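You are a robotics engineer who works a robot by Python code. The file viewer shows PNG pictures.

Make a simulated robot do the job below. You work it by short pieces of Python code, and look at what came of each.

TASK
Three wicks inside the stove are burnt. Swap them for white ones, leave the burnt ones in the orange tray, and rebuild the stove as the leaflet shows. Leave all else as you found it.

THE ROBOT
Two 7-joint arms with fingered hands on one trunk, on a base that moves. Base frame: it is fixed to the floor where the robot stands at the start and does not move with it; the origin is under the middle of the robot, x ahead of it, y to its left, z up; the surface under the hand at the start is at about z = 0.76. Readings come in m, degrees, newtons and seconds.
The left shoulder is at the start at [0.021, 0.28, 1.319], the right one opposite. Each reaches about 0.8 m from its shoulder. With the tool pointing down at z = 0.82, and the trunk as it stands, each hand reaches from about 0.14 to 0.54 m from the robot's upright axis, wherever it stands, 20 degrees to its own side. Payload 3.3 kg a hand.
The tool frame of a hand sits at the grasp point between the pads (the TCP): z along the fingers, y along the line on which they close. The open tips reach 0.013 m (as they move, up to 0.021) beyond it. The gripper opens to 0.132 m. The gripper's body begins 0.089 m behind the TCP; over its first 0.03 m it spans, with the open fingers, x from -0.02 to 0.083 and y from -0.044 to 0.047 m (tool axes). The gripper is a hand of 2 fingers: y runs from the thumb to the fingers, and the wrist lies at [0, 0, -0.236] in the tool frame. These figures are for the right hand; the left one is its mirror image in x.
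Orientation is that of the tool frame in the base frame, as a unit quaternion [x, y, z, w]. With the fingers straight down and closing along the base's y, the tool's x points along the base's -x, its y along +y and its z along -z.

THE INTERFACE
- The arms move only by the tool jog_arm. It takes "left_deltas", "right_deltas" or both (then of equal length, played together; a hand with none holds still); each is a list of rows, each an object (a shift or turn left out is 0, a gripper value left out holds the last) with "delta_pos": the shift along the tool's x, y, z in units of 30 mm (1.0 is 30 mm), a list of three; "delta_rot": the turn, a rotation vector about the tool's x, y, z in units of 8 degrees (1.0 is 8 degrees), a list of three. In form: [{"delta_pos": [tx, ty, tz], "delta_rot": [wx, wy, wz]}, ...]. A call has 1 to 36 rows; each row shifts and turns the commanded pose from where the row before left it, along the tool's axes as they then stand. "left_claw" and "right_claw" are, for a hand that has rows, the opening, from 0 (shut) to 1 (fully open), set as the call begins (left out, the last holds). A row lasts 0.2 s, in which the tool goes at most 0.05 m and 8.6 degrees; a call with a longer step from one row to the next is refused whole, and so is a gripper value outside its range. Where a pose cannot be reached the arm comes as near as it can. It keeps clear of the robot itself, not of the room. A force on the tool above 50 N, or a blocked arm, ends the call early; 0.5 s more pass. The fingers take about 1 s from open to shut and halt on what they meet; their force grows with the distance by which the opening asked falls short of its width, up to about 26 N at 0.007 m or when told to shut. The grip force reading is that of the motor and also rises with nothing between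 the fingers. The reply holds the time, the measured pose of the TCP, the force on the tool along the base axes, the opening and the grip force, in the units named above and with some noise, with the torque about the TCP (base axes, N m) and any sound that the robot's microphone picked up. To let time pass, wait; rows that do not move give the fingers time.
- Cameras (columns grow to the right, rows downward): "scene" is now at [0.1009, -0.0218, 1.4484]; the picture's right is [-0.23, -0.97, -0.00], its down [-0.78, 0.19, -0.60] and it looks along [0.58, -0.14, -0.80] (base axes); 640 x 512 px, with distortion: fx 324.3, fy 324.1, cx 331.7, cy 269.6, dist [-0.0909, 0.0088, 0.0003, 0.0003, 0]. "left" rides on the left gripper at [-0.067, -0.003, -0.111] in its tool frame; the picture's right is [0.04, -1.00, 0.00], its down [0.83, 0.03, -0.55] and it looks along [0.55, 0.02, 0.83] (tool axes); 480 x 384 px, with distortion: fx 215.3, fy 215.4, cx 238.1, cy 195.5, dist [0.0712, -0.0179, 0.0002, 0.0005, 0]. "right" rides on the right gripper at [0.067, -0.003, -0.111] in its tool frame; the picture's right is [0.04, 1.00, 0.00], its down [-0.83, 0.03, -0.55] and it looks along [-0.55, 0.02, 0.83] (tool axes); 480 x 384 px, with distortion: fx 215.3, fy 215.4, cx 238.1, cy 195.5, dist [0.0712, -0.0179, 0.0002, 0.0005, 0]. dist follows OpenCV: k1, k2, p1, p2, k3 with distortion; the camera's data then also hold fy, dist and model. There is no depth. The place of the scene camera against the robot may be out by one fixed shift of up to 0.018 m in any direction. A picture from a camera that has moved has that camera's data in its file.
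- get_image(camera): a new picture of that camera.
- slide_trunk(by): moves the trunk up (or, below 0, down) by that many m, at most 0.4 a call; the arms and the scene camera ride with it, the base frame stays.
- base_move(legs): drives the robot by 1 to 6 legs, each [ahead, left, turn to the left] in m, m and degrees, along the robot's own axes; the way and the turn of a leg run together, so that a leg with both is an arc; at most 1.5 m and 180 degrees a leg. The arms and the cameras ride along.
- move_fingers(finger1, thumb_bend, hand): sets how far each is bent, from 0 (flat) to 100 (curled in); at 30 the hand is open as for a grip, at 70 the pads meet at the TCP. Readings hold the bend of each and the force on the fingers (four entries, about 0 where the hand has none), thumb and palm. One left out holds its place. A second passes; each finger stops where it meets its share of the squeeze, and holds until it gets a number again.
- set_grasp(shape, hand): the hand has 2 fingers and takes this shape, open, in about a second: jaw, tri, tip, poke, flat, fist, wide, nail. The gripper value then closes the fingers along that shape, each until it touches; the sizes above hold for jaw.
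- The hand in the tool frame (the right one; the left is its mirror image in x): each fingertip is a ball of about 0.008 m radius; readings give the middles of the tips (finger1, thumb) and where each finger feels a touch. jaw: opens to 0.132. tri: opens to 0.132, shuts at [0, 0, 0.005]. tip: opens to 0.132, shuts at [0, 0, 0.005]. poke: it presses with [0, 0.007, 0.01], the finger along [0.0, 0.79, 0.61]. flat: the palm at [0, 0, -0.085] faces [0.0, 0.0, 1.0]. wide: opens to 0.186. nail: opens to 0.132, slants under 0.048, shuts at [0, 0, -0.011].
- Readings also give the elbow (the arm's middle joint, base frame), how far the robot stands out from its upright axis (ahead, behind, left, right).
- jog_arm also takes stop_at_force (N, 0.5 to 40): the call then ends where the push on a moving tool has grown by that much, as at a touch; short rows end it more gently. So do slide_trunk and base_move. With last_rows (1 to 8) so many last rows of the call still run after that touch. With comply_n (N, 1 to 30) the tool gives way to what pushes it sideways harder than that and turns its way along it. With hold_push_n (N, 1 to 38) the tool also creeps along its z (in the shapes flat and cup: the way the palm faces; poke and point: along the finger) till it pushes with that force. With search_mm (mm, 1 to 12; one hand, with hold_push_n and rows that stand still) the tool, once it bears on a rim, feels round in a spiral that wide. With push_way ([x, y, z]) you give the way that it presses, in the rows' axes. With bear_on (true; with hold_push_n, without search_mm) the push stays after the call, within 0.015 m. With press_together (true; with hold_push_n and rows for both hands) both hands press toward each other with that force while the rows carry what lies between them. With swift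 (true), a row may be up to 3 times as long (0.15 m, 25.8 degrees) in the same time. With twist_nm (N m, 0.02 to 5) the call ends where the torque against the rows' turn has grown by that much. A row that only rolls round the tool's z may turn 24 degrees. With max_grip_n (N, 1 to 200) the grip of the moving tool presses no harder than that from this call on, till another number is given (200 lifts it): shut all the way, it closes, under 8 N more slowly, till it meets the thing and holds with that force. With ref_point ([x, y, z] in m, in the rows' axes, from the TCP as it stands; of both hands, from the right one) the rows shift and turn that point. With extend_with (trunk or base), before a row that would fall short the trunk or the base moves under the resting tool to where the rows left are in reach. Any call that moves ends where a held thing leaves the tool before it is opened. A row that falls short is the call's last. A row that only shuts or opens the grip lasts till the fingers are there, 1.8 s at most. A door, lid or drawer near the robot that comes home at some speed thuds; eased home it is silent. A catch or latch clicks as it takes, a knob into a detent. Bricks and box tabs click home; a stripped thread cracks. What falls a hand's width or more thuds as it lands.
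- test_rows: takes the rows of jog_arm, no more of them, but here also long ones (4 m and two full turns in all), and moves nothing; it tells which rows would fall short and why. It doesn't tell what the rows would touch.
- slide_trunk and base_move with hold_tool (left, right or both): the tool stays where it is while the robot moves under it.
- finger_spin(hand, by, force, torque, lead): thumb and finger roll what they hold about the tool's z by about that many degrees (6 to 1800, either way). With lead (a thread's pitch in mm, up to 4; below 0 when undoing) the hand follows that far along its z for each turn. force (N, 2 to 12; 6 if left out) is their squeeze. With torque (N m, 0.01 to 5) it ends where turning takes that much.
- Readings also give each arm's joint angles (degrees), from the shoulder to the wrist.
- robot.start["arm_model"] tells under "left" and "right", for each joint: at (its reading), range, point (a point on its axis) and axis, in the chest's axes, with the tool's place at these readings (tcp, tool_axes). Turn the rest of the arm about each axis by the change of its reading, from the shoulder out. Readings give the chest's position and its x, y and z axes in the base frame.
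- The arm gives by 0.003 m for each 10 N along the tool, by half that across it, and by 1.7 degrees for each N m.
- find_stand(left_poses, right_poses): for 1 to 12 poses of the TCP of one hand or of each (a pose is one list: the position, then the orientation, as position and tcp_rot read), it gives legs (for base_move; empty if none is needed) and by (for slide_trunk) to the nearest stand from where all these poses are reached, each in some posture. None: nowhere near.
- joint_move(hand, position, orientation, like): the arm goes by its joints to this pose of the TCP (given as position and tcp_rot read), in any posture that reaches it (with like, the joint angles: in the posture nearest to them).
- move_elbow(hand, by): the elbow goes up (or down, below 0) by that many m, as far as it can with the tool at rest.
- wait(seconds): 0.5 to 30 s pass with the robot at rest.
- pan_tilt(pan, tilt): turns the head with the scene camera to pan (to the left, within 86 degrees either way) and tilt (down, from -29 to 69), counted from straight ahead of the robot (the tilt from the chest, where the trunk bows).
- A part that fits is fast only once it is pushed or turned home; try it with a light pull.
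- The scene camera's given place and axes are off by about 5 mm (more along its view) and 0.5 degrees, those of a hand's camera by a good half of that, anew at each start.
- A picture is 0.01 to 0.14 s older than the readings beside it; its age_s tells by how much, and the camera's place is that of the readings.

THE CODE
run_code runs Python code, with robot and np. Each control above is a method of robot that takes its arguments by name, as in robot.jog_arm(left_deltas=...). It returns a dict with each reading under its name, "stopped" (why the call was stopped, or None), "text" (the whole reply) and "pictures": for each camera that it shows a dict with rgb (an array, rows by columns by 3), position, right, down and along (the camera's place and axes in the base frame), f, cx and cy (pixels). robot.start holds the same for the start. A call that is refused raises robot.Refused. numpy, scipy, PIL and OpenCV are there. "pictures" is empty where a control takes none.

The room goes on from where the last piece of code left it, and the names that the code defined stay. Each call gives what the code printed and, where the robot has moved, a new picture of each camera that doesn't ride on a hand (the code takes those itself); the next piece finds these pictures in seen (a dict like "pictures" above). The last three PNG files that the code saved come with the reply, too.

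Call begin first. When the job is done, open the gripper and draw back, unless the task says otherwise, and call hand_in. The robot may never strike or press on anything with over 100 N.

Request:
begin()

```text
The code runs in /workdir/runs/start0.
clock: 0.0
left_position: [0.3466, 0.0268, 1.1933]
left_tcp_rot: [0.0, 1.0, 0.0, -0.001]
left_force: [0.0, 0.1, -0.3]
left_ft_torque: [-0.02, -0.01, 0.0]
left_gripper_width: 0.1319
left_grasp_force: 0.0
left_shape: jaw
left_bend: [30.0, 30.0]
left_finger forces: [0.1, 0.0, 0.1, 0.0, 0.1, 0.0]
left_fingertips: [[0.0004, 0.0734, 0.004], [0.0003, -0.0756, 0.006]]
left_joint angles: [133.3, -6.2, -106.9, 85.7, -71.1, 44.1, -87.1]
left_elbow: [0.2365, 0.2236, 1.5074]
right_position: [0.3418, -0.2257, 1.1674]
right_tcp_rot: [0.0, 1.0, 0.001, 0.0]
right_force: [-0.4, -0.5, 0.5]
right_ft_torque: [-0.06, 0.0, 0.0]
right_gripper_width: 0.132
right_grasp_force: 0.0
right_shape: jaw
right_bend: [30.0, 30.0]
right_finger forces: [0.1, 0.1, 0.0, 0.0, 0.0, 0.0]
right_fingertips: [[-0.0002, 0.0737, 0.0048], [-0.0004, -0.0742, 0.0051]]
right_joint angles: [137.6, 28.5, -118.4, 116.0, -68.7, 34.9, 83.8]
right_elbow: [0.2148, -0.3977, 1.5068]
trunk travel left (down, up): [-0.6, 0.161]
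robot x, y, heading: [0.001, 0.0007, -0.0]
stands out: [0.437, 0.28, 0.336, 0.467]
chest position: [0.0056, -0.0031, 1.3181]
chest axes: [[1.0, 0.0, -0.0084], [0.0, 1.0, 0.0011], [0.0084, -0.0011, 1.0]]
head pan, tilt: [-13.5, 53.2]
at 0 s; pictures: scene
```

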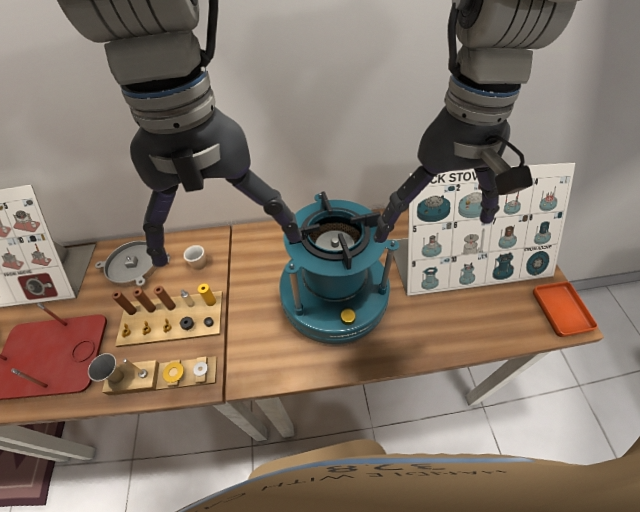

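```python
from PIL import Image
import cv2, json, time
def save(pic,name,scale=2):
    im=Image.fromarray(pic['rgb'])
    im=im.resize((im.width*scale,im.height*scale),Image.LANCZOS); im.save(name)
print(robot.start.keys())
print(robot.start['arm_model'])
for c in ['scene','left','right']:
    r=robot.get_image(camera=c)
    p=r['pictures'][c]
    print({k:v for k,v in p.items() if k!='rgb'})
    save(p,c+'.png')
```

```text
dict_keys(['stopped', 'text', 'clock', 'left_position', 'left_tcp_rot', 'left_force', 'left_ft_torque', 'left_gripper_width', 'left_grasp_force', 'left_shape', 'left_bend', 'left_finger forces', 'left_fingertips', 'left_joint angles', 'left_elbow', 'right_position', 'right_tcp_rot', 'right_force', 'right_ft_torque', 'right_gripper_width', 'right_grasp_force', 'right_shape', 'right_bend', 'right_finger forces', 'right_fingertips', 'right_joint angles', 'right_elbow', 'trunk travel left (down, up)', 'robot x, y, heading', 'stands out', 'chest position', 'chest axes', 'head pan, tilt', 'pictures', 'arm_model'])
{'left': {'at': [133.28, -6.23, -106.94, 85.68, -71.13, 44.09, -87.11], 'range': [[-66.0, 170.0], [-23.0, 147.0], [-147.0, 147.0], [2.0, 144.0], [-84.0, 84.0], [-115.0, 115.0], [-172.0, 172.0]], 'point': [[0.0155, 0.2156, 0.0007], [0.0155, 0.2817, 0.0006], [0.0785, 0.2723, 0.0604], [0.2291, 0.2234, 0.1919], [0.2847, 0.0329, 0.1663], [0.3344, 0.0304, 0.116], [0.335, 0.0303, 0.061]], 'axis': [[0.0, -1.0, 0.0011], [-0.6881, 0.0008, 0.7256], [-0.7213, 0.1078, -0.6841], [0.6812, 0.2889, -0.6727], [-0.7099, 0.0358, -0.7034], [0.0508, 0.9987, -0.0004], [-0.0106, 0.001, 0.9999]], 'slides': [False, False, False, False, False, False, False], 'tcp': [0.3369, 0.0301, -0.1203], 'tool_axes': [[-0.9999, 0.0004, -0.0106], [0.0005, 1.0, -0.001], [0.0106, -0.001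, -0.9999]]}, 'right': {'at': [137.59, 28.46, -118.41, 116.0, -68.72, 34.86, 83.79], 'range': [[-66.0, 170.0], [-23.0, 147.0], [-147.0, 147.0], [2.0, 144.0], [-84.0, 84.0], [-115.0, 115.0], [-172.0, 172.0]], 'point': [[0.0155, -0.2127, 0.0012], [0.0155, -0.2787, 0.0013], [0.0671, -0.3203, 0.0582], [0.2054, -0.3954, 0.1907], [0.2899, -0.219, 0.1488], [0.3308, -0.2234, 0.0912], [0.3315, -0.2235, 0.0362]], 'axis': [[0.0, -1.0, 0.0011], [0.7406, -0.0008, -0.6719], [0.5907, -0.4758, 0.6517], [-0.4991, 0.4191, 0.7584], [0.8089, -0.0887, 0.5813], [0.1086, 0.9941, 0.0006], [0.0118, -0.0007, -0.9999]], 'slides': [False, False, False, False, False, False, False], 'tcp': [0.3336, -0.2236, -0.1451], 'tool_axes': [[-0.9999, 0.0005, -0.0118], [0.0005, 1.0, -0.0007], [0.0118, -0.0007, -0.9999]]}}
{'position': array([ 0.1009, -0.0218,  1.4484]), 'right': array([-2.328e-01, -9.725e-01, -3.000e-04]), 'down': array([-0.7808,  0.1871, -0.5961]), 'along': array([ 0.5798, -0.1385, -0.8029]), 'f': 324.3, 'cx': 331.7, 'cy': 269.6, 'fy': 324.1, 'dist': array([-0.0909,  0.0088,  0.0003,  0.0003,  0.    ]), 'model': 'radial', 'age_s': 0.044}
{'position': array([0.4118, 0.0248, 1.303 ]), 'right': array([-4.040e-02, -9.991e-01, -3.000e-04]), 'down': array([-0.8321,  0.0334,  0.5536]), 'along': array([-0.5531,  0.0226, -0.8328]), 'f': 215.3, 'cx': 238.1, 'cy': 195.5, 'fy': 215.4, 'dist': array([ 0.0712, -0.0179,  0.0002,  0.0005,  0.    ]), 'model': 'radial', 'age_s': 0.04}
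{'position': array([ 0.2747, -0.2305,  1.2778]), 'right': array([-0.0411,  0.9992,  0.0023]), 'down': array([0.8327, 0.0329, 0.5529]), 'along': array([ 0.5524,  0.0247, -0.8333]), 'f': 215.3, 'cx': 238.1, 'cy': 195.5, 'fy': 215.4, 'dist': array([ 0.0712, -0.0179,  0.0002,  0.0005,  0.    ]), 'model': 'radial', 'age_s': 0.031}
at 0 s; pictures: scene.png, left.png, right.png
```

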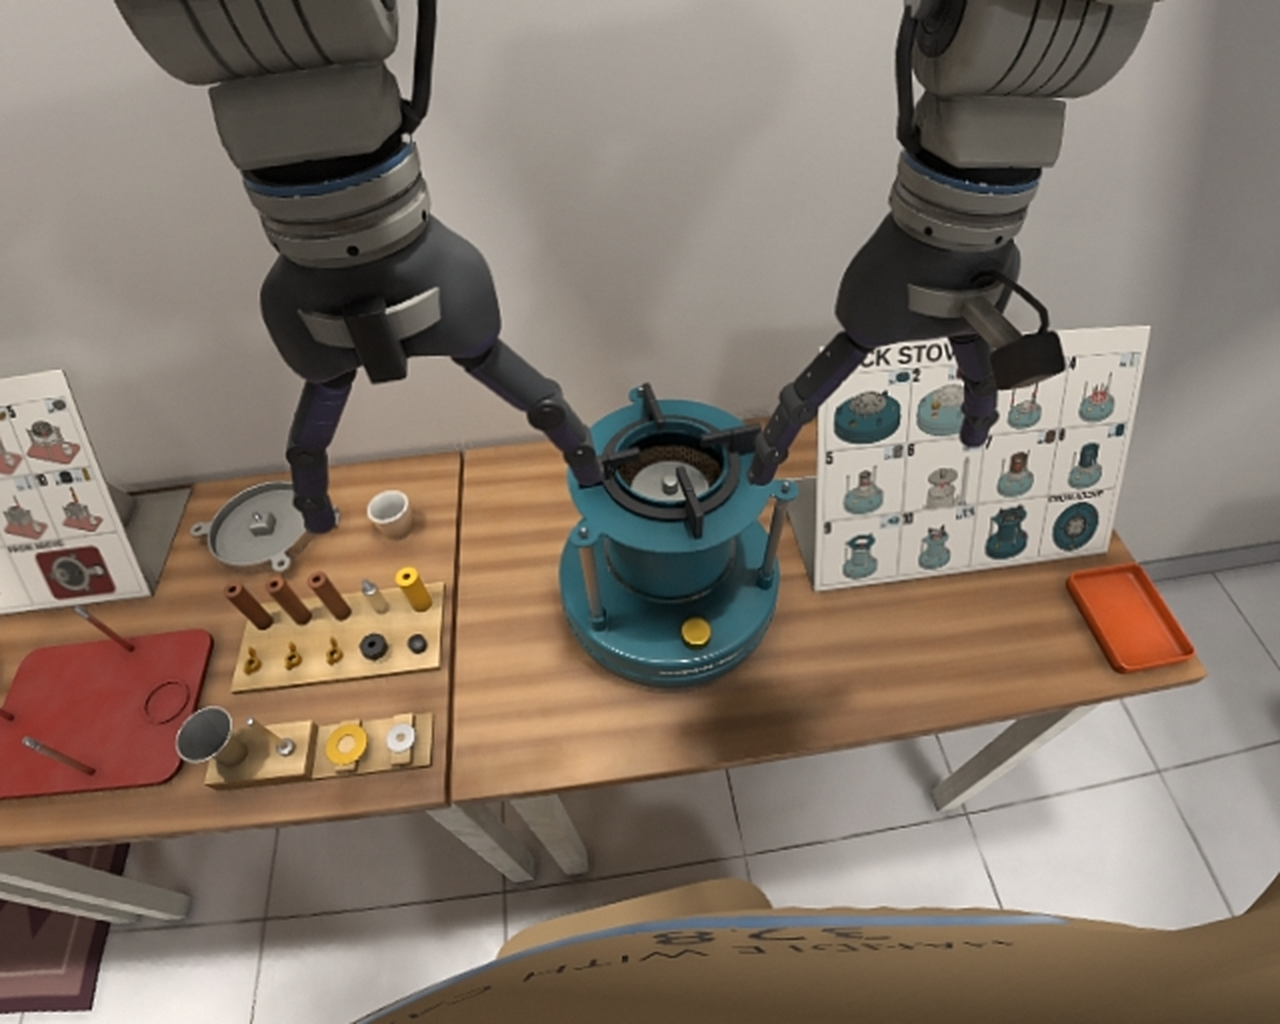

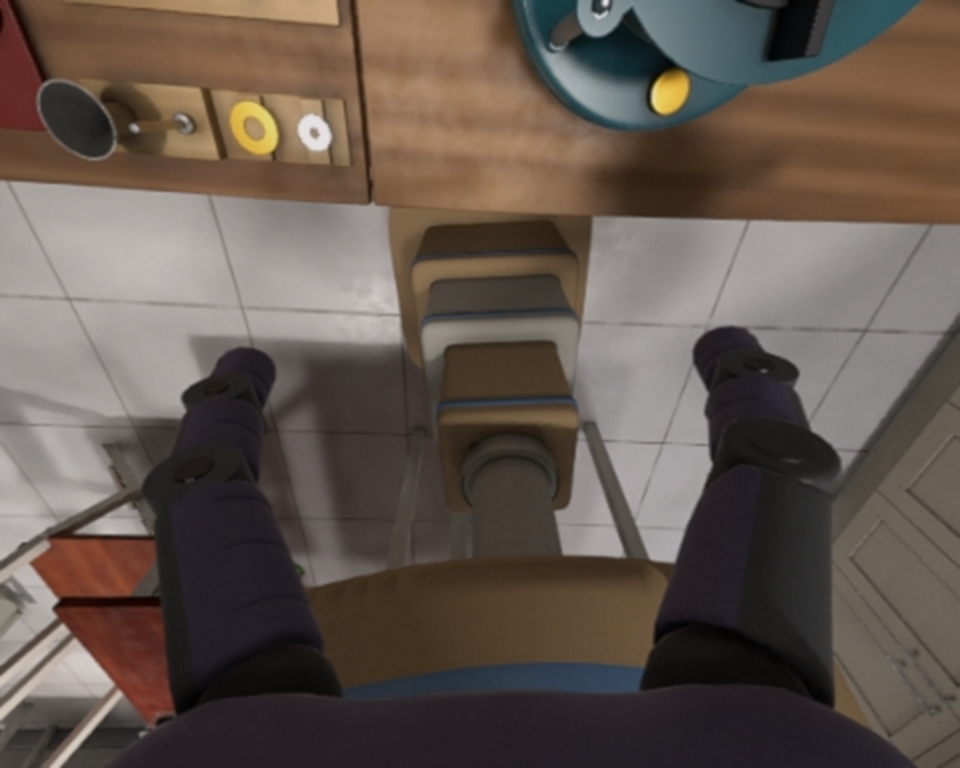

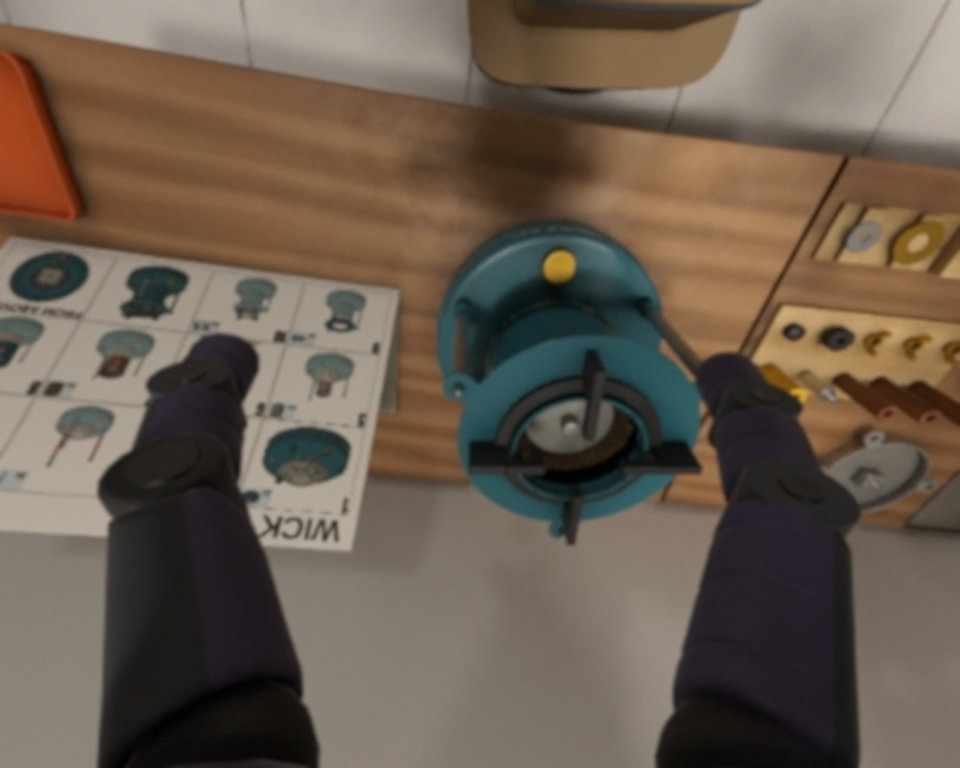

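```python
from scipy.spatial.transform import Rotation as Rot
np.set_printoptions(precision=4,suppress=True,linewidth=150)
S={'r':robot.start}
def upd(r):
    if 'left_position' in r: S['r']=r
    return r
def pose(h):
    r=S['r']; return np.array(r[h+'_position']), Rot.from_quat(r[h+'_tcp_rot'])
def Kmat(p): return np.array([[p['f'],0,p['cx']],[0,p['fy'],p['cy']],[0,0,1]])
def Rcam(p): return np.stack([p['right'],p['down'],p['along']],1)
def ray(p,u,v):
    x=cv2.undistortPointsIter(np.array([[[u,v]]],float),Kmat(p),np.array(p['dist'],float),None,None,(cv2.TERM_CRITERIA_COUNT|cv2.TERM_CRITERIA_EPS,50,1e-9))[0,0]
    d=Rcam(p)@np.array([x[0],x[1],1]); return d/np.linalg.norm(d)
def onz(p,u,v,z):
    d=ray(p,u,v); o=np.array(p['position']); return o+d*(z-o[2])/d[2]
def proj(p,P):
    P=np.atleast_2d(np.array(P,float)); Q=(P-p['position'])@Rcam(p)
    uv,_=cv2.projectPoints(Q.reshape(-1,1,3),np.zeros(3),np.zeros(3),Kmat(p),np.array(p['dist'],float)); return uv.reshape(-1,2)
def tri(obs):
    A=np.zeros((3,3));b=np.zeros(3)
    for p,u,v in obs:
        d=ray(p,u,v);M=np.eye(3)-np.outer(d,d);A+=M;b+=M@p['position']
    X=np.linalg.solve(A,b)
    return X,[float(np.linalg.norm(np.cross(X-p['position'],ray(p,u,v)))) for p,u,v in obs]
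def pic(c):
    r=robot.get_image(camera=c); upd(r); return r['pictures'][c]
def crop(p,box,name,scale=4,rot=0,grid=0):
    im=Image.fromarray(p['rgb']).crop(box); im=im.resize((int(im.width*scale),int(im.height*scale)),Image.BICUBIC)
    if rot: im=im.rotate(rot,expand=True)
    im.save(name)
r=upd(robot.pan_tilt(pan=-50,tilt=45)); pR=pic('scene'); save(pR,'a.png')
r=upd(robot.pan_tilt(pan=45,tilt=45)); pL=pic('scene'); save(pL,'b.png')
r=upd(robot.pan_tilt(pan=-13.5,tilt=53)); print(r['text'])
p0=robot.start['pictures']['scene']
for n,u,v in [('stove base c',335,300),('tray',565,308),('leafL',408,295),('leafR',553,277),('cup',195,264),('tbl front L',226,402),('tbl front R',603,340),('tbl back L',231,226)]:
    print(n,onz(p0,u,v,0.76))
```

```text
clock: 5.2
left_position: [0.3465, 0.0269, 1.1933]
left_tcp_rot: [0.0, 1.0, 0.0, -0.001]
left_force: [0.0, -0.3, -0.3]
left_ft_torque: [0.03, 0.0, 0.01]
left_gripper_width: 0.1319
left_grasp_force: 0.0
left_shape: jaw
left_bend: [30.0, 30.0]
left_finger forces: [0.0, 0.0, 0.0, 0.0, 0.0, 0.0]
left_fingertips: [[0.0004, 0.0734, 0.004], [0.0003, -0.0756, 0.006]]
left_joint angles: [133.3, -6.3, -107.0, 85.6, -71.2, 44.2, -87.2]
left_elbow: [0.2357, 0.2197, 1.5089]
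right_position: [0.342, -0.2257, 1.1675]
right_tcp_rot: [0.0, 1.0, 0.001, -0.001]
right_force: [-0.6, 0.6, 0.0]
right_ft_torque: [0.0, -0.01, 0.02]
right_gripper_width: 0.132
right_grasp_force: 0.0
right_shape: jaw
right_bend: [30.0, 30.0]
right_finger forces: [0.1, 0.0, 0.0, 0.0, 0.0, 0.0]
right_fingertips: [[-0.0002, 0.0737, 0.0048], [-0.0004, -0.0742, 0.0051]]
right_joint angles: [137.6, 28.5, -118.4, 115.9, -68.7, 34.9, 83.7]
right_elbow: [0.2136, -0.3982, 1.5096]
trunk travel left (down, up): [-0.6, 0.161]
robot x, y, heading: [0.001, 0.0007, -0.0]
stands out: [0.437, 0.28, 0.336, 0.467]
chest position: [0.0056, -0.0031, 1.3181]
chest axes: [[1.0, 0.0, -0.0084], [0.0, 1.0, 0.0011], [0.0084, -0.0011, 1.0]]
head pan, tilt: [-13.4, 52.9]
stove base c [ 0.505  -0.1267  0.76  ]
tray [ 0.3413 -0.6898  0.76  ]
leafL [ 0.4761 -0.3084  0.76  ]
leafR [ 0.4338 -0.7191  0.76  ]
cup [0.7034 0.2173 0.76  ]
tbl front L [0.317  0.1516 0.76  ]
tbl front R [ 0.238  -0.7308  0.76  ]
tbl back L [0.825 0.113 0.76 ]
at 5 s; pictures: scene, a.png, b.png
```

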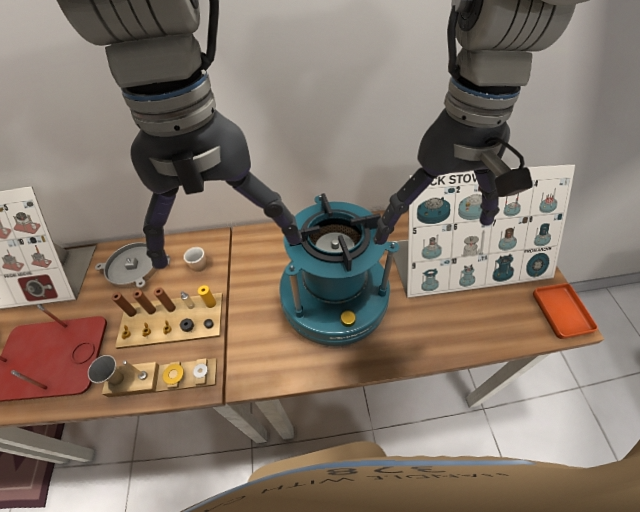

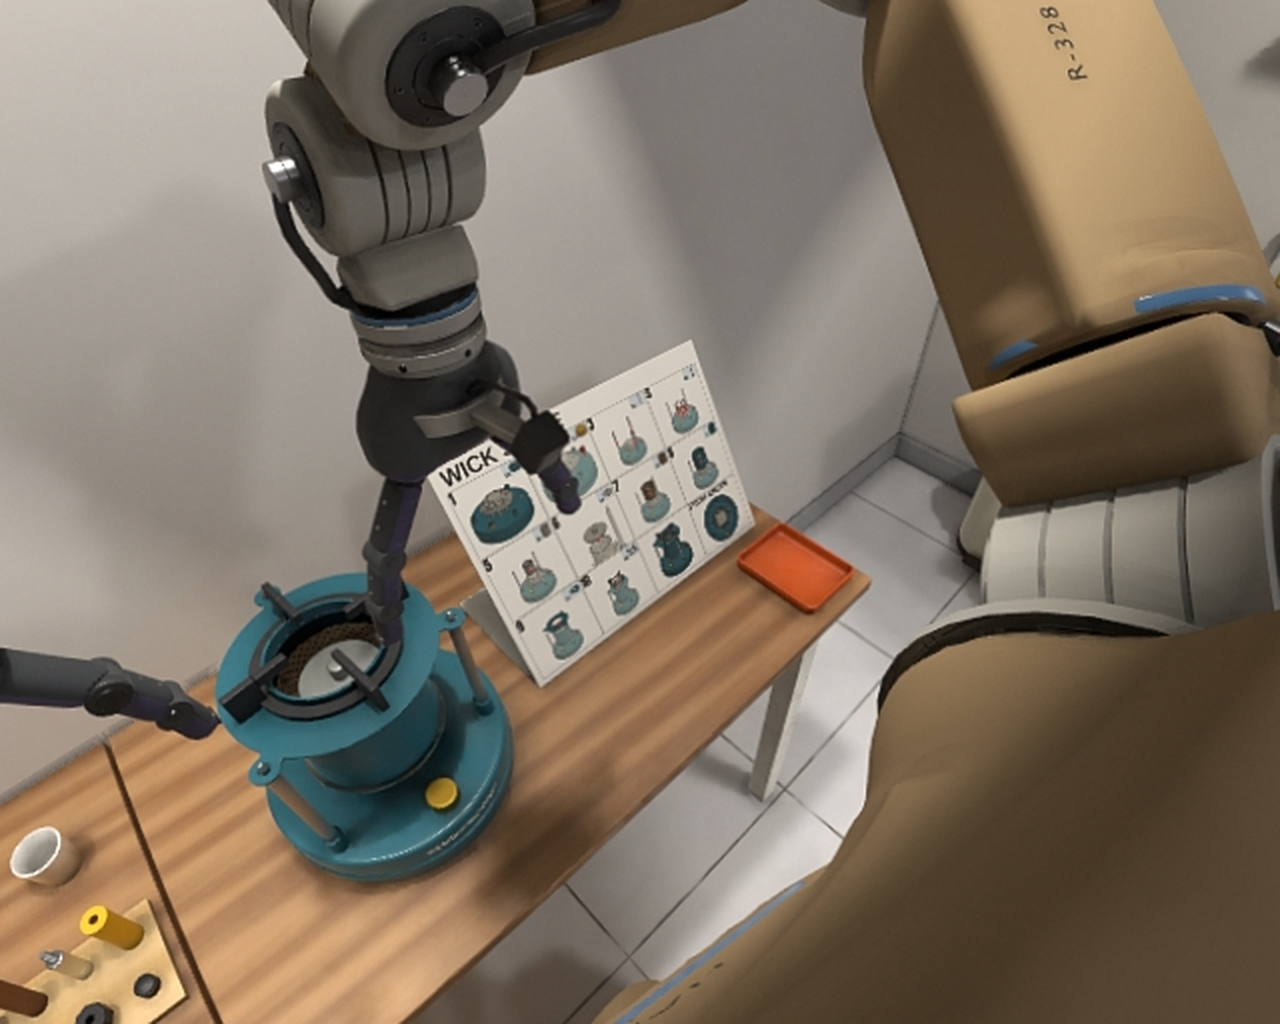

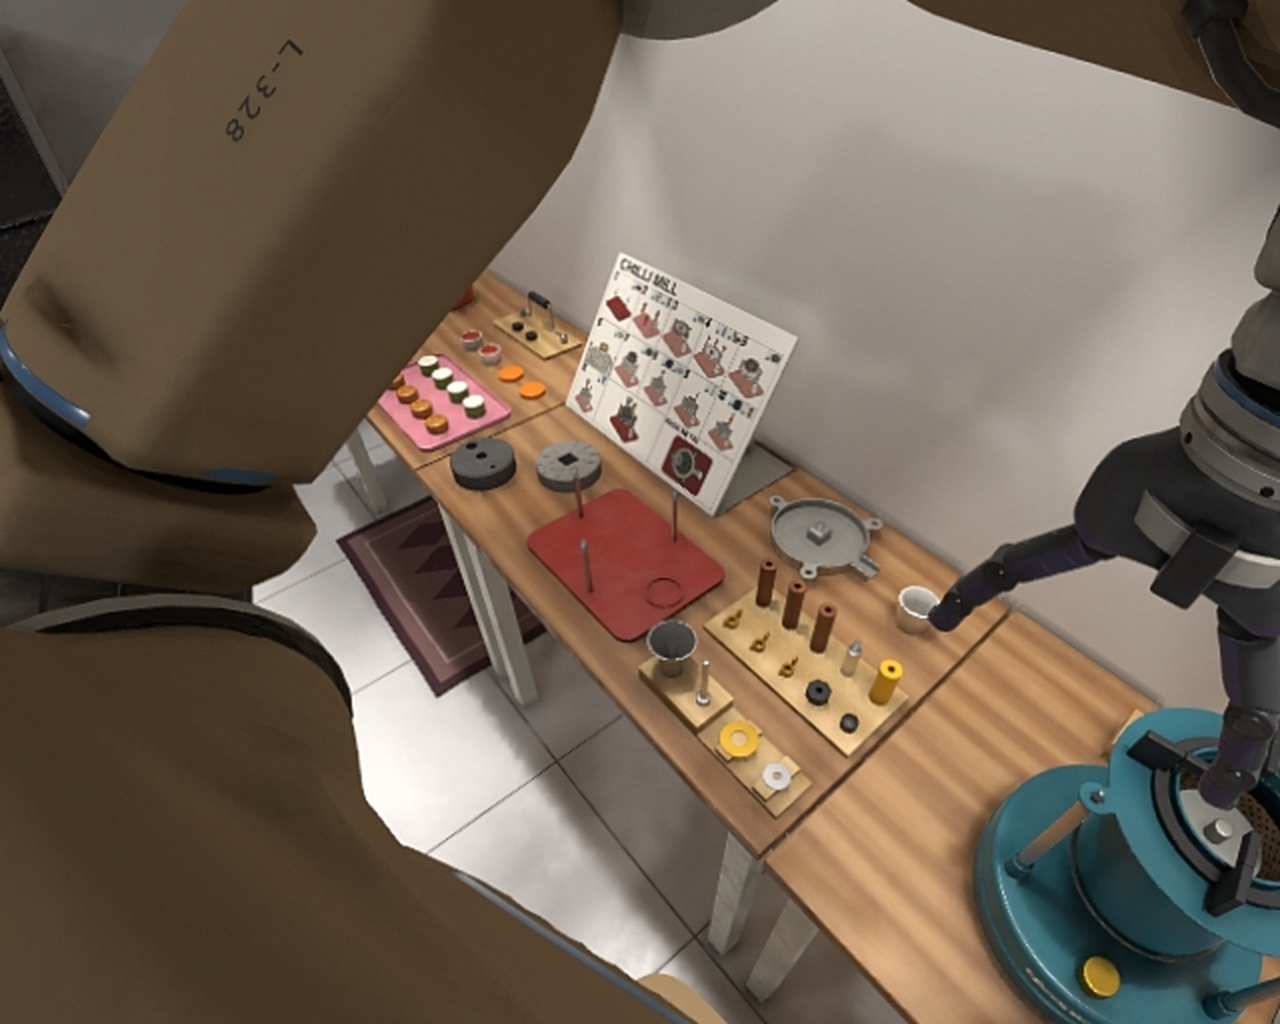

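```python
def rows_to(p0,R0,p1,R1,step=0.03,astep=6.0,n=None,ease=False):
    p0=np.array(p0,float);p1=np.array(p1,float)
    rv=(R0.inv()*R1).as_rotvec()
    if n is None: n=max(1,int(np.ceil(np.linalg.norm(p1-p0)/step)),int(np.ceil(np.degrees(np.linalg.norm(rv))/astep)))
    ts=np.linspace(0,1,n+1)
    rows=[]
    for i in range(n):
        Ri=R0*Rot.from_rotvec(rv*ts[i])
        dp=Ri.inv().apply((p1-p0)*(ts[i+1]-ts[i]))
        rows.append({'delta_pos':(dp/0.03).tolist(),'delta_rot':(np.degrees(rv*(ts[i+1]-ts[i]))/8).tolist()})
    return rows
def brief(r,h):
    print(h,'pos',np.array(r[h+'_position']),'F',r[h+'_force'],'T',r[h+'_ft_torque'],'w',r[h+'_gripper_width'],'g',r[h+'_grasp_force'],'stop',r['stopped'], 't',r['clock'])
    extra=[l for l in r['text'].split('\n') if not (l.startswith('left_') or l.startswith('right_') or l.split(':')[0] in ('clock','trunk travel left (down, up)','robot x, y, heading','stands out','chest position','chest axes','head pan, tilt'))]
    if extra: print('   >>',' | '.join(extra))
def goto(h,p=None,R=None,step=0.03,astep=6.0,claw=None,quiet=False,**kw):
    p0,R0=pose(h)
    if p is None: p=p0
    if R is None: R=R0
    rows=rows_to(p0,R0,p,R,step,astep)
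    for i in range(0,len(rows),36):
        a={h+'_deltas':rows[i:i+36]}
        if claw is not None: a[h+'_claw']=claw
        r=upd(robot.jog_arm(**a,**kw))
        if r['stopped']: break
    if not quiet:
        brief(r,h)
        pe,Re=pose(h); 
        e=np.linalg.norm(pe-p); ea=np.degrees((Re.inv()*R).magnitude())
        if e>0.002 or ea>1: print('   err',pe-p,ea)
    return r
def test(h,p,R,p0=None,R0=None):
    a,b=pose(h)
    if p0 is None: p0,R0=a,b
    r=robot.test_rows(**{h+'_deltas':rows_to(a,b,p,R,n=6)})
    print(r['text'])
    return r
DOWN=Rot.from_quat([0,1,0,0])
def Rd(yaw=0,pitch=0,roll=0):
    # fingers down; yaw about base z; pitch>0 points the fingers forward (+x before yaw)
    return Rot.from_euler('z',yaw,degrees=True)*Rot.from_euler('y',-pitch,degrees=True)*Rot.from_euler('x',roll,degrees=True)*DOWN
print(Rd(0,30).as_matrix())
# leaflet corners by triangulation
obs={'TL':[(pR,428/2,478/2),(robot.start['pictures']['scene'],409,173)],'TR':[(pR,691/2,340/2),(robot.start['pictures']['scene'],575,163)]}
for k,v in obs.items(): print(k,tri(v))
test('right',[0.33,-0.5,1.05],Rd(0,20))
test('left',[0.33,0.3,1.19],Rd(0,0))
```

```text
[[-0.866  0.     0.5  ]
 [ 0.     1.     0.   ]
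 [-0.5    0.    -0.866]]
TL (array([ 0.6471, -0.3325,  0.9958]), [0.003594250433997759, 0.0035942504339977143])
TR (array([ 0.5982, -0.7542,  1.0067]), [0.00021611269653652477, 0.00021611269653636414])
every row is in reach
right fingertips at the last pose, as now bent (base frame): [[0.331, -0.425, 1.047], [0.33, -0.573, 1.047]]
every row is in reach
left fingertips at the last pose, as now bent (base frame): [[0.328, 0.376, 1.186], [0.328, 0.227, 1.186]]
at 5 s; pictures: scene
```

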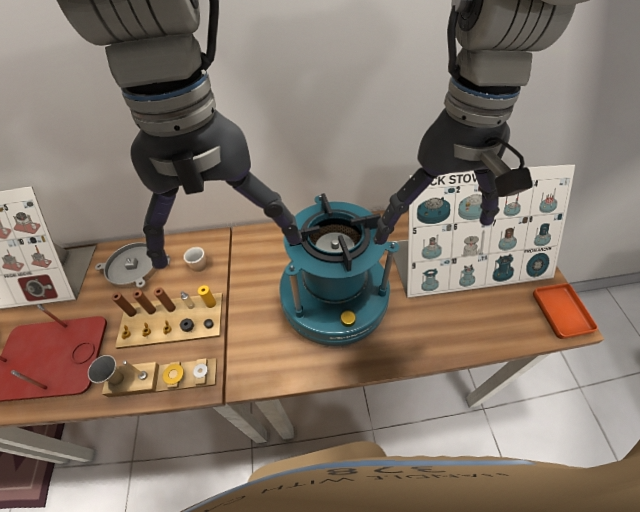

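```python
goto('left',[0.33,0.28,1.19],Rd(0,0))
goto('right',[0.34,-0.48,1.16],Rd(-5,10))
goto('right',[0.42,-0.52,1.0],Rd(-6,20))
p=pic('right'); crop(p,(0,0,480,384),'a.png',3,180)
ps=pic('scene'); crop(ps,(200,150,440,360),'b.png',5)
```

```text
left pos [0.3285 0.2833 1.1909] F [-0.3, 0.2, -0.9] T [0.0, 0.0, -0.02] w 0.1319 g 0.0 stop None t 8.1
   >> left joints allow a turn about the tool's z of: [70.0, -280.0]
   err [-0.0015  0.0033  0.0009] 0.11459152082900123
right pos [ 0.3402 -0.4825  1.1587] F [-0.2, -0.1, 0.1] T [-0.01, 0.01, 0.02] w 0.132 g 0.0 stop None t 10.4
   >> right joints allow a turn about the tool's z of: [130.0, -210.0]
   err [ 0.0002 -0.0025 -0.0013] 0.5968454739785408
right pos [ 0.4185 -0.52    1.004 ] F [0.4, -0.3, -0.3] T [-0.01, -0.01, 0.0] w 0.132 g 0.1 stop None t 12.9
   >> right joints allow a turn about the tool's z of: [140.0, -200.0]
   err [-0.0015  0.      0.004 ] 0.59092290749426
at 13 s; pictures: scene, a.png, b.png
```

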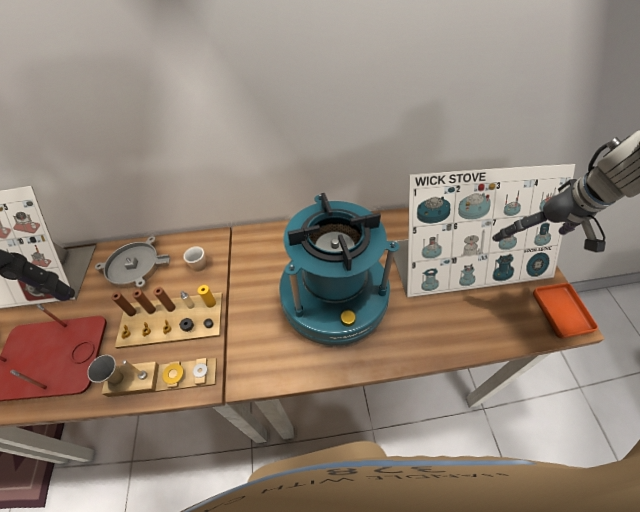

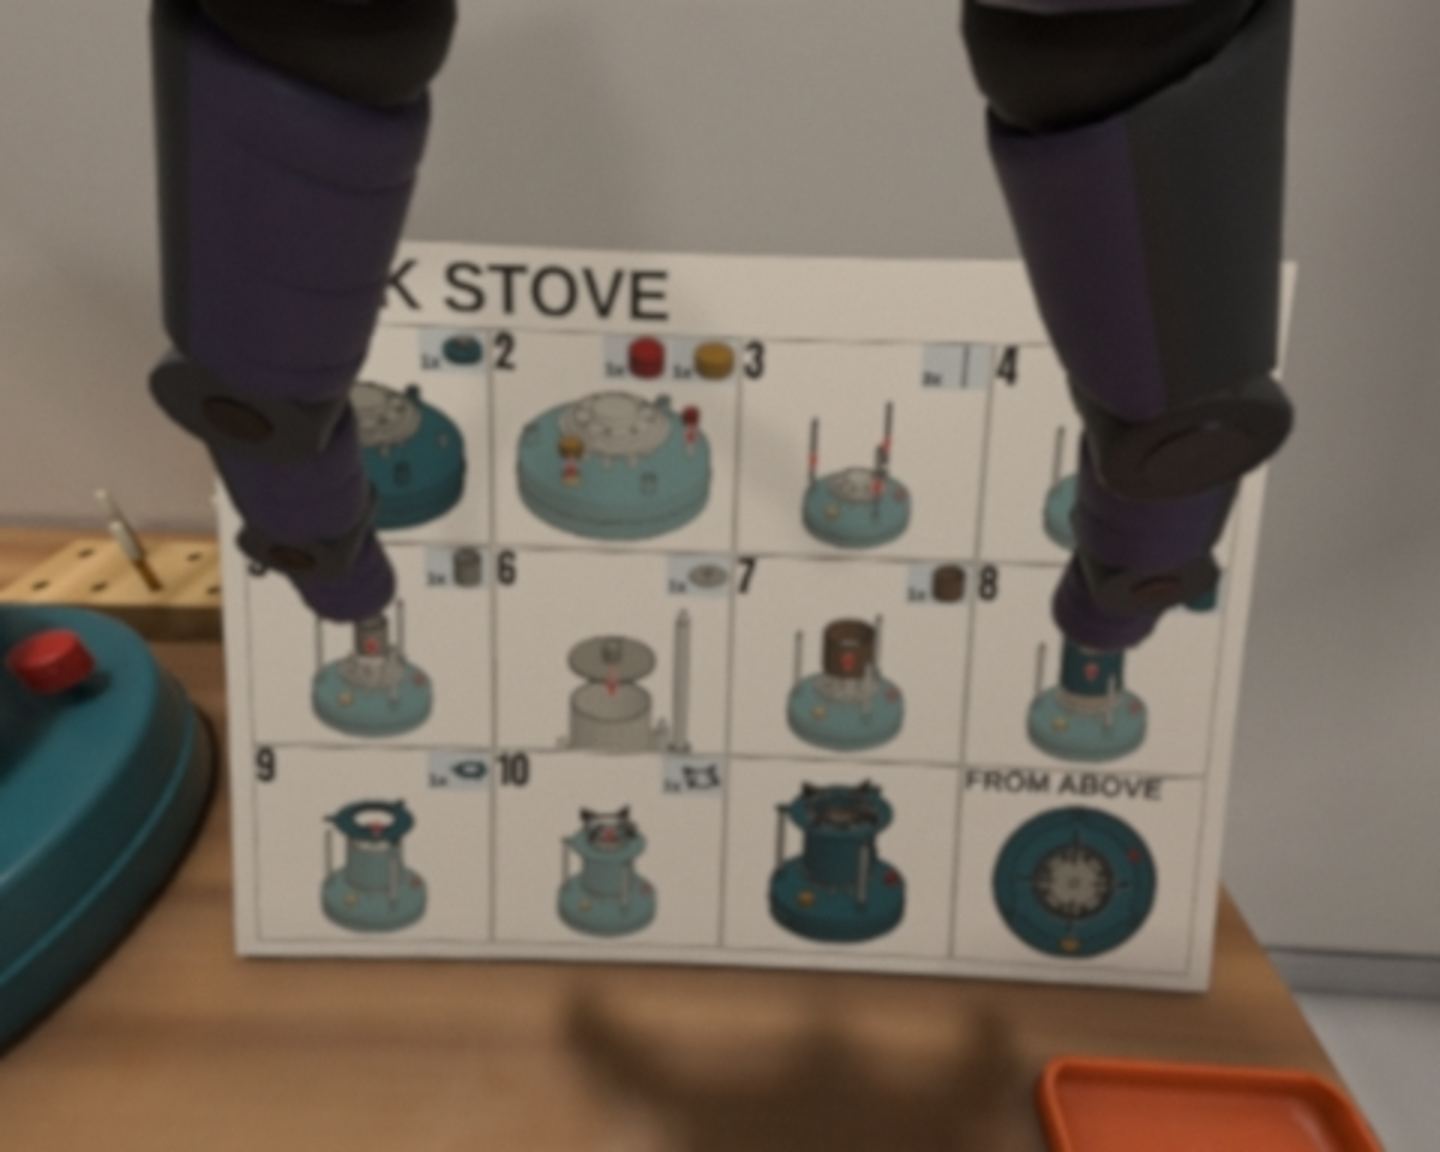

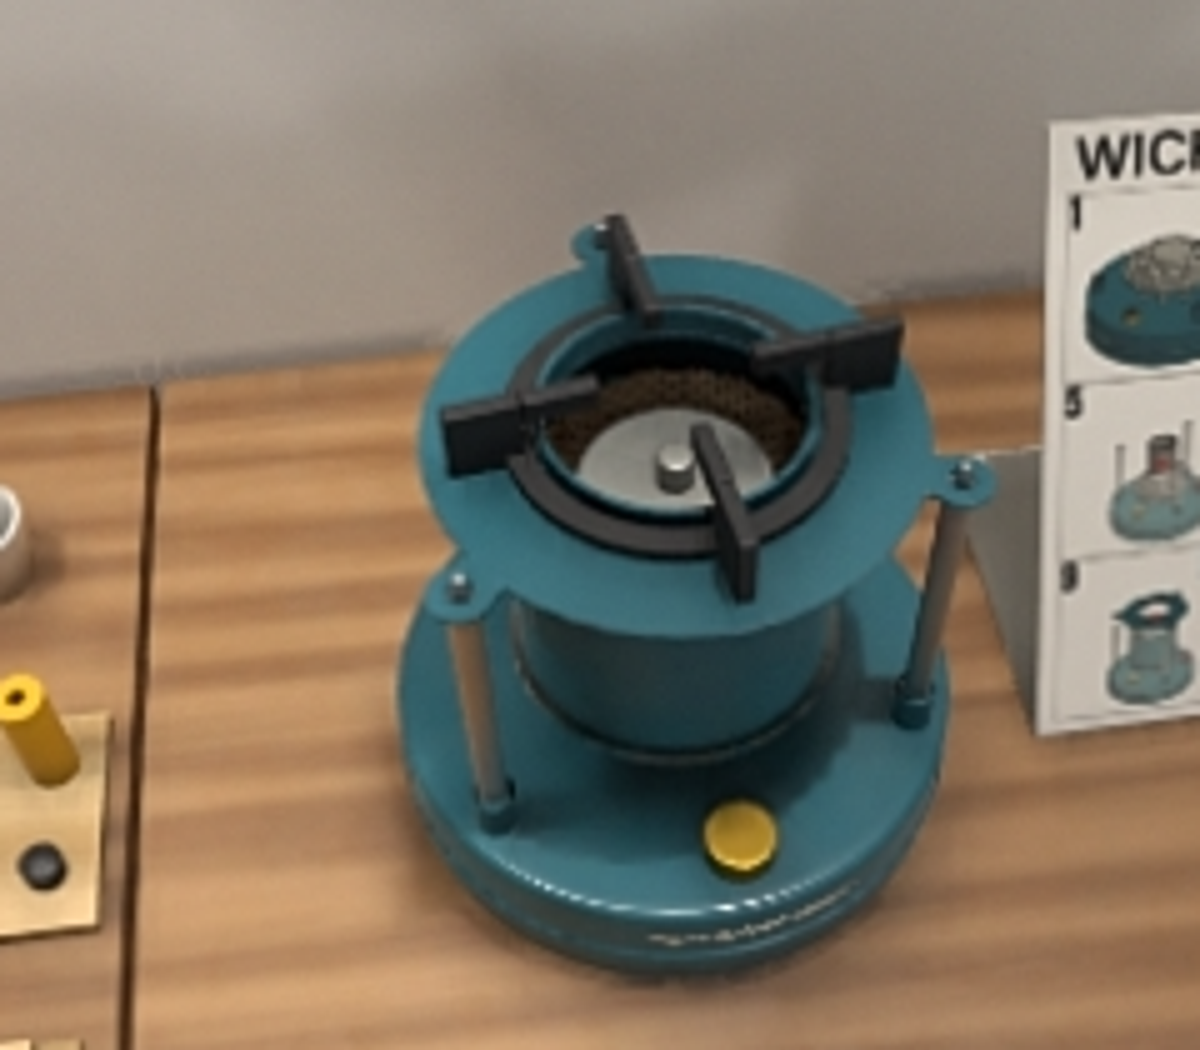

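```python
def un(u,v,s=3): return 480-u/s-0.5, 384-v/s-0.5
pl1=p
C={}
C['TR']=tri([(pl1,*un(1296,262)),(ps,575,164.5)])
C['BL']=tri([(pl1,*un(238,955)),(ps,407.5,296.5)])
C['BR']=tri([(pl1,*un(1207,990)),(ps,554,279)])
for k,v in C.items(): print(k,v)
print(onz(pl1,*un(238,955),0.76),onz(pl1,*un(1207,990),0.76))
print(ps['position'],pl1['position'])
```

```text
TR (array([ 0.5777, -0.7358,  1.0251]), [0.007777343086786411, 0.007777343086786557])
BL (array([ 0.4735, -0.307 ,  0.7588]), [0.00290328500729142, 0.0029032850072913943])
BR (array([ 0.4526, -0.7724,  0.7096]), [0.003219267267163352, 0.003219267267163384])
[ 0.4698 -0.3088  0.76  ] [ 0.4319 -0.738   0.76  ]
[ 0.1006 -0.0218  1.4473] [ 0.3179 -0.5091  1.085 ]
at 13 s; pictures: none, as the robot has not moved
```

```python
BL=np.array([0.470,-0.309,0.76]);BR=np.array([0.432,-0.738,0.76])
eu=(BR-BL)/np.linalg.norm(BR-BL); fw=np.array([-eu[1],eu[0],0]); print(fw)
ev=fw*np.sin(np.radians(30))+np.array([0,0,1])*np.cos(np.radians(30)); nrm=-fw*np.cos(np.radians(30))+np.array([0,0,0.5])
def leafpt(a,b): return BL+eu*a+ev*b
def rect(p,a0,a1,b0,b1,ppm=5000):
    A,B=np.meshgrid(np.arange(a0,a1,1/ppm),np.arange(b1,b0,-1/ppm))
    P=BL+A[...,None]*eu+B[...,None]*ev
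    uv=proj(p,P.reshape(-1,3)).reshape(*A.shape,2).astype(np.float32)
    return cv2.remap(p['rgb'],uv[...,0],uv[...,1],cv2.INTER_CUBIC)
def avgpic(c,n=4):
    ps_=[pic(c) for i in range(n)]
    q=dict(ps_[-1]); q['rgb']=np.clip(np.mean([x['rgb'].astype(float) for x in ps_],0),0,255).astype(np.uint8); return q
def sharp(im,s=3,a=1.2):
    b=cv2.GaussianBlur(im,(0,0),s); return cv2.addWeighted(im,1+a,b,-a,0)
LP={}
for name,(a,b) in {'34':(0.32,0.21),'12':(0.11,0.21),'56':(0.11,0.125)}.items():
    goto('right',leafpt(a,b)+nrm*0.06,Rd(-5,26))
    LP[name]=avgpic('right')
    im=np.rot90(LP[name]['rgb'],2); im=cv2.resize(im,None,fx=3,fy=3,interpolation=cv2.INTER_CUBIC)
    Image.fromarray(sharp(im)).save('L'+name+'.png')
```

```text
[ 0.9961 -0.0882  0.    ]
right pos [ 0.4947 -0.6313  0.9708] F [-0.1, 0.3, -0.3] T [-0.02, -0.01, 0.01] w 0.132 g 0.0 stop None t 14.4
   >> right joints allow a turn about the tool's z of: [360.0, -190.0]
right pos [ 0.5151 -0.4232  0.9732] F [0.0, 0.3, -0.6] T [0.04, -0.01, 0.02] w 0.132 g 0.1 stop None t 16.6
   >> right joints allow a turn about the tool's z of: [140.0, -220.0]
   err [0.002  0.0001 0.0013] 0.2673548141839587
right pos [ 0.4697 -0.4218  0.8964] F [-0.1, 0.3, 0.4] T [-0.01, 0.0, -0.01] w 0.132 g 0.1 stop None t 17.7
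   >> right joints allow a turn about the tool's z of: [150.0, -220.0]
   err [-0.0011 -0.0023 -0.0019] 0.2673548141839587
at 18 s; pictures: scene, L34.png, L12.png, L56.png
```

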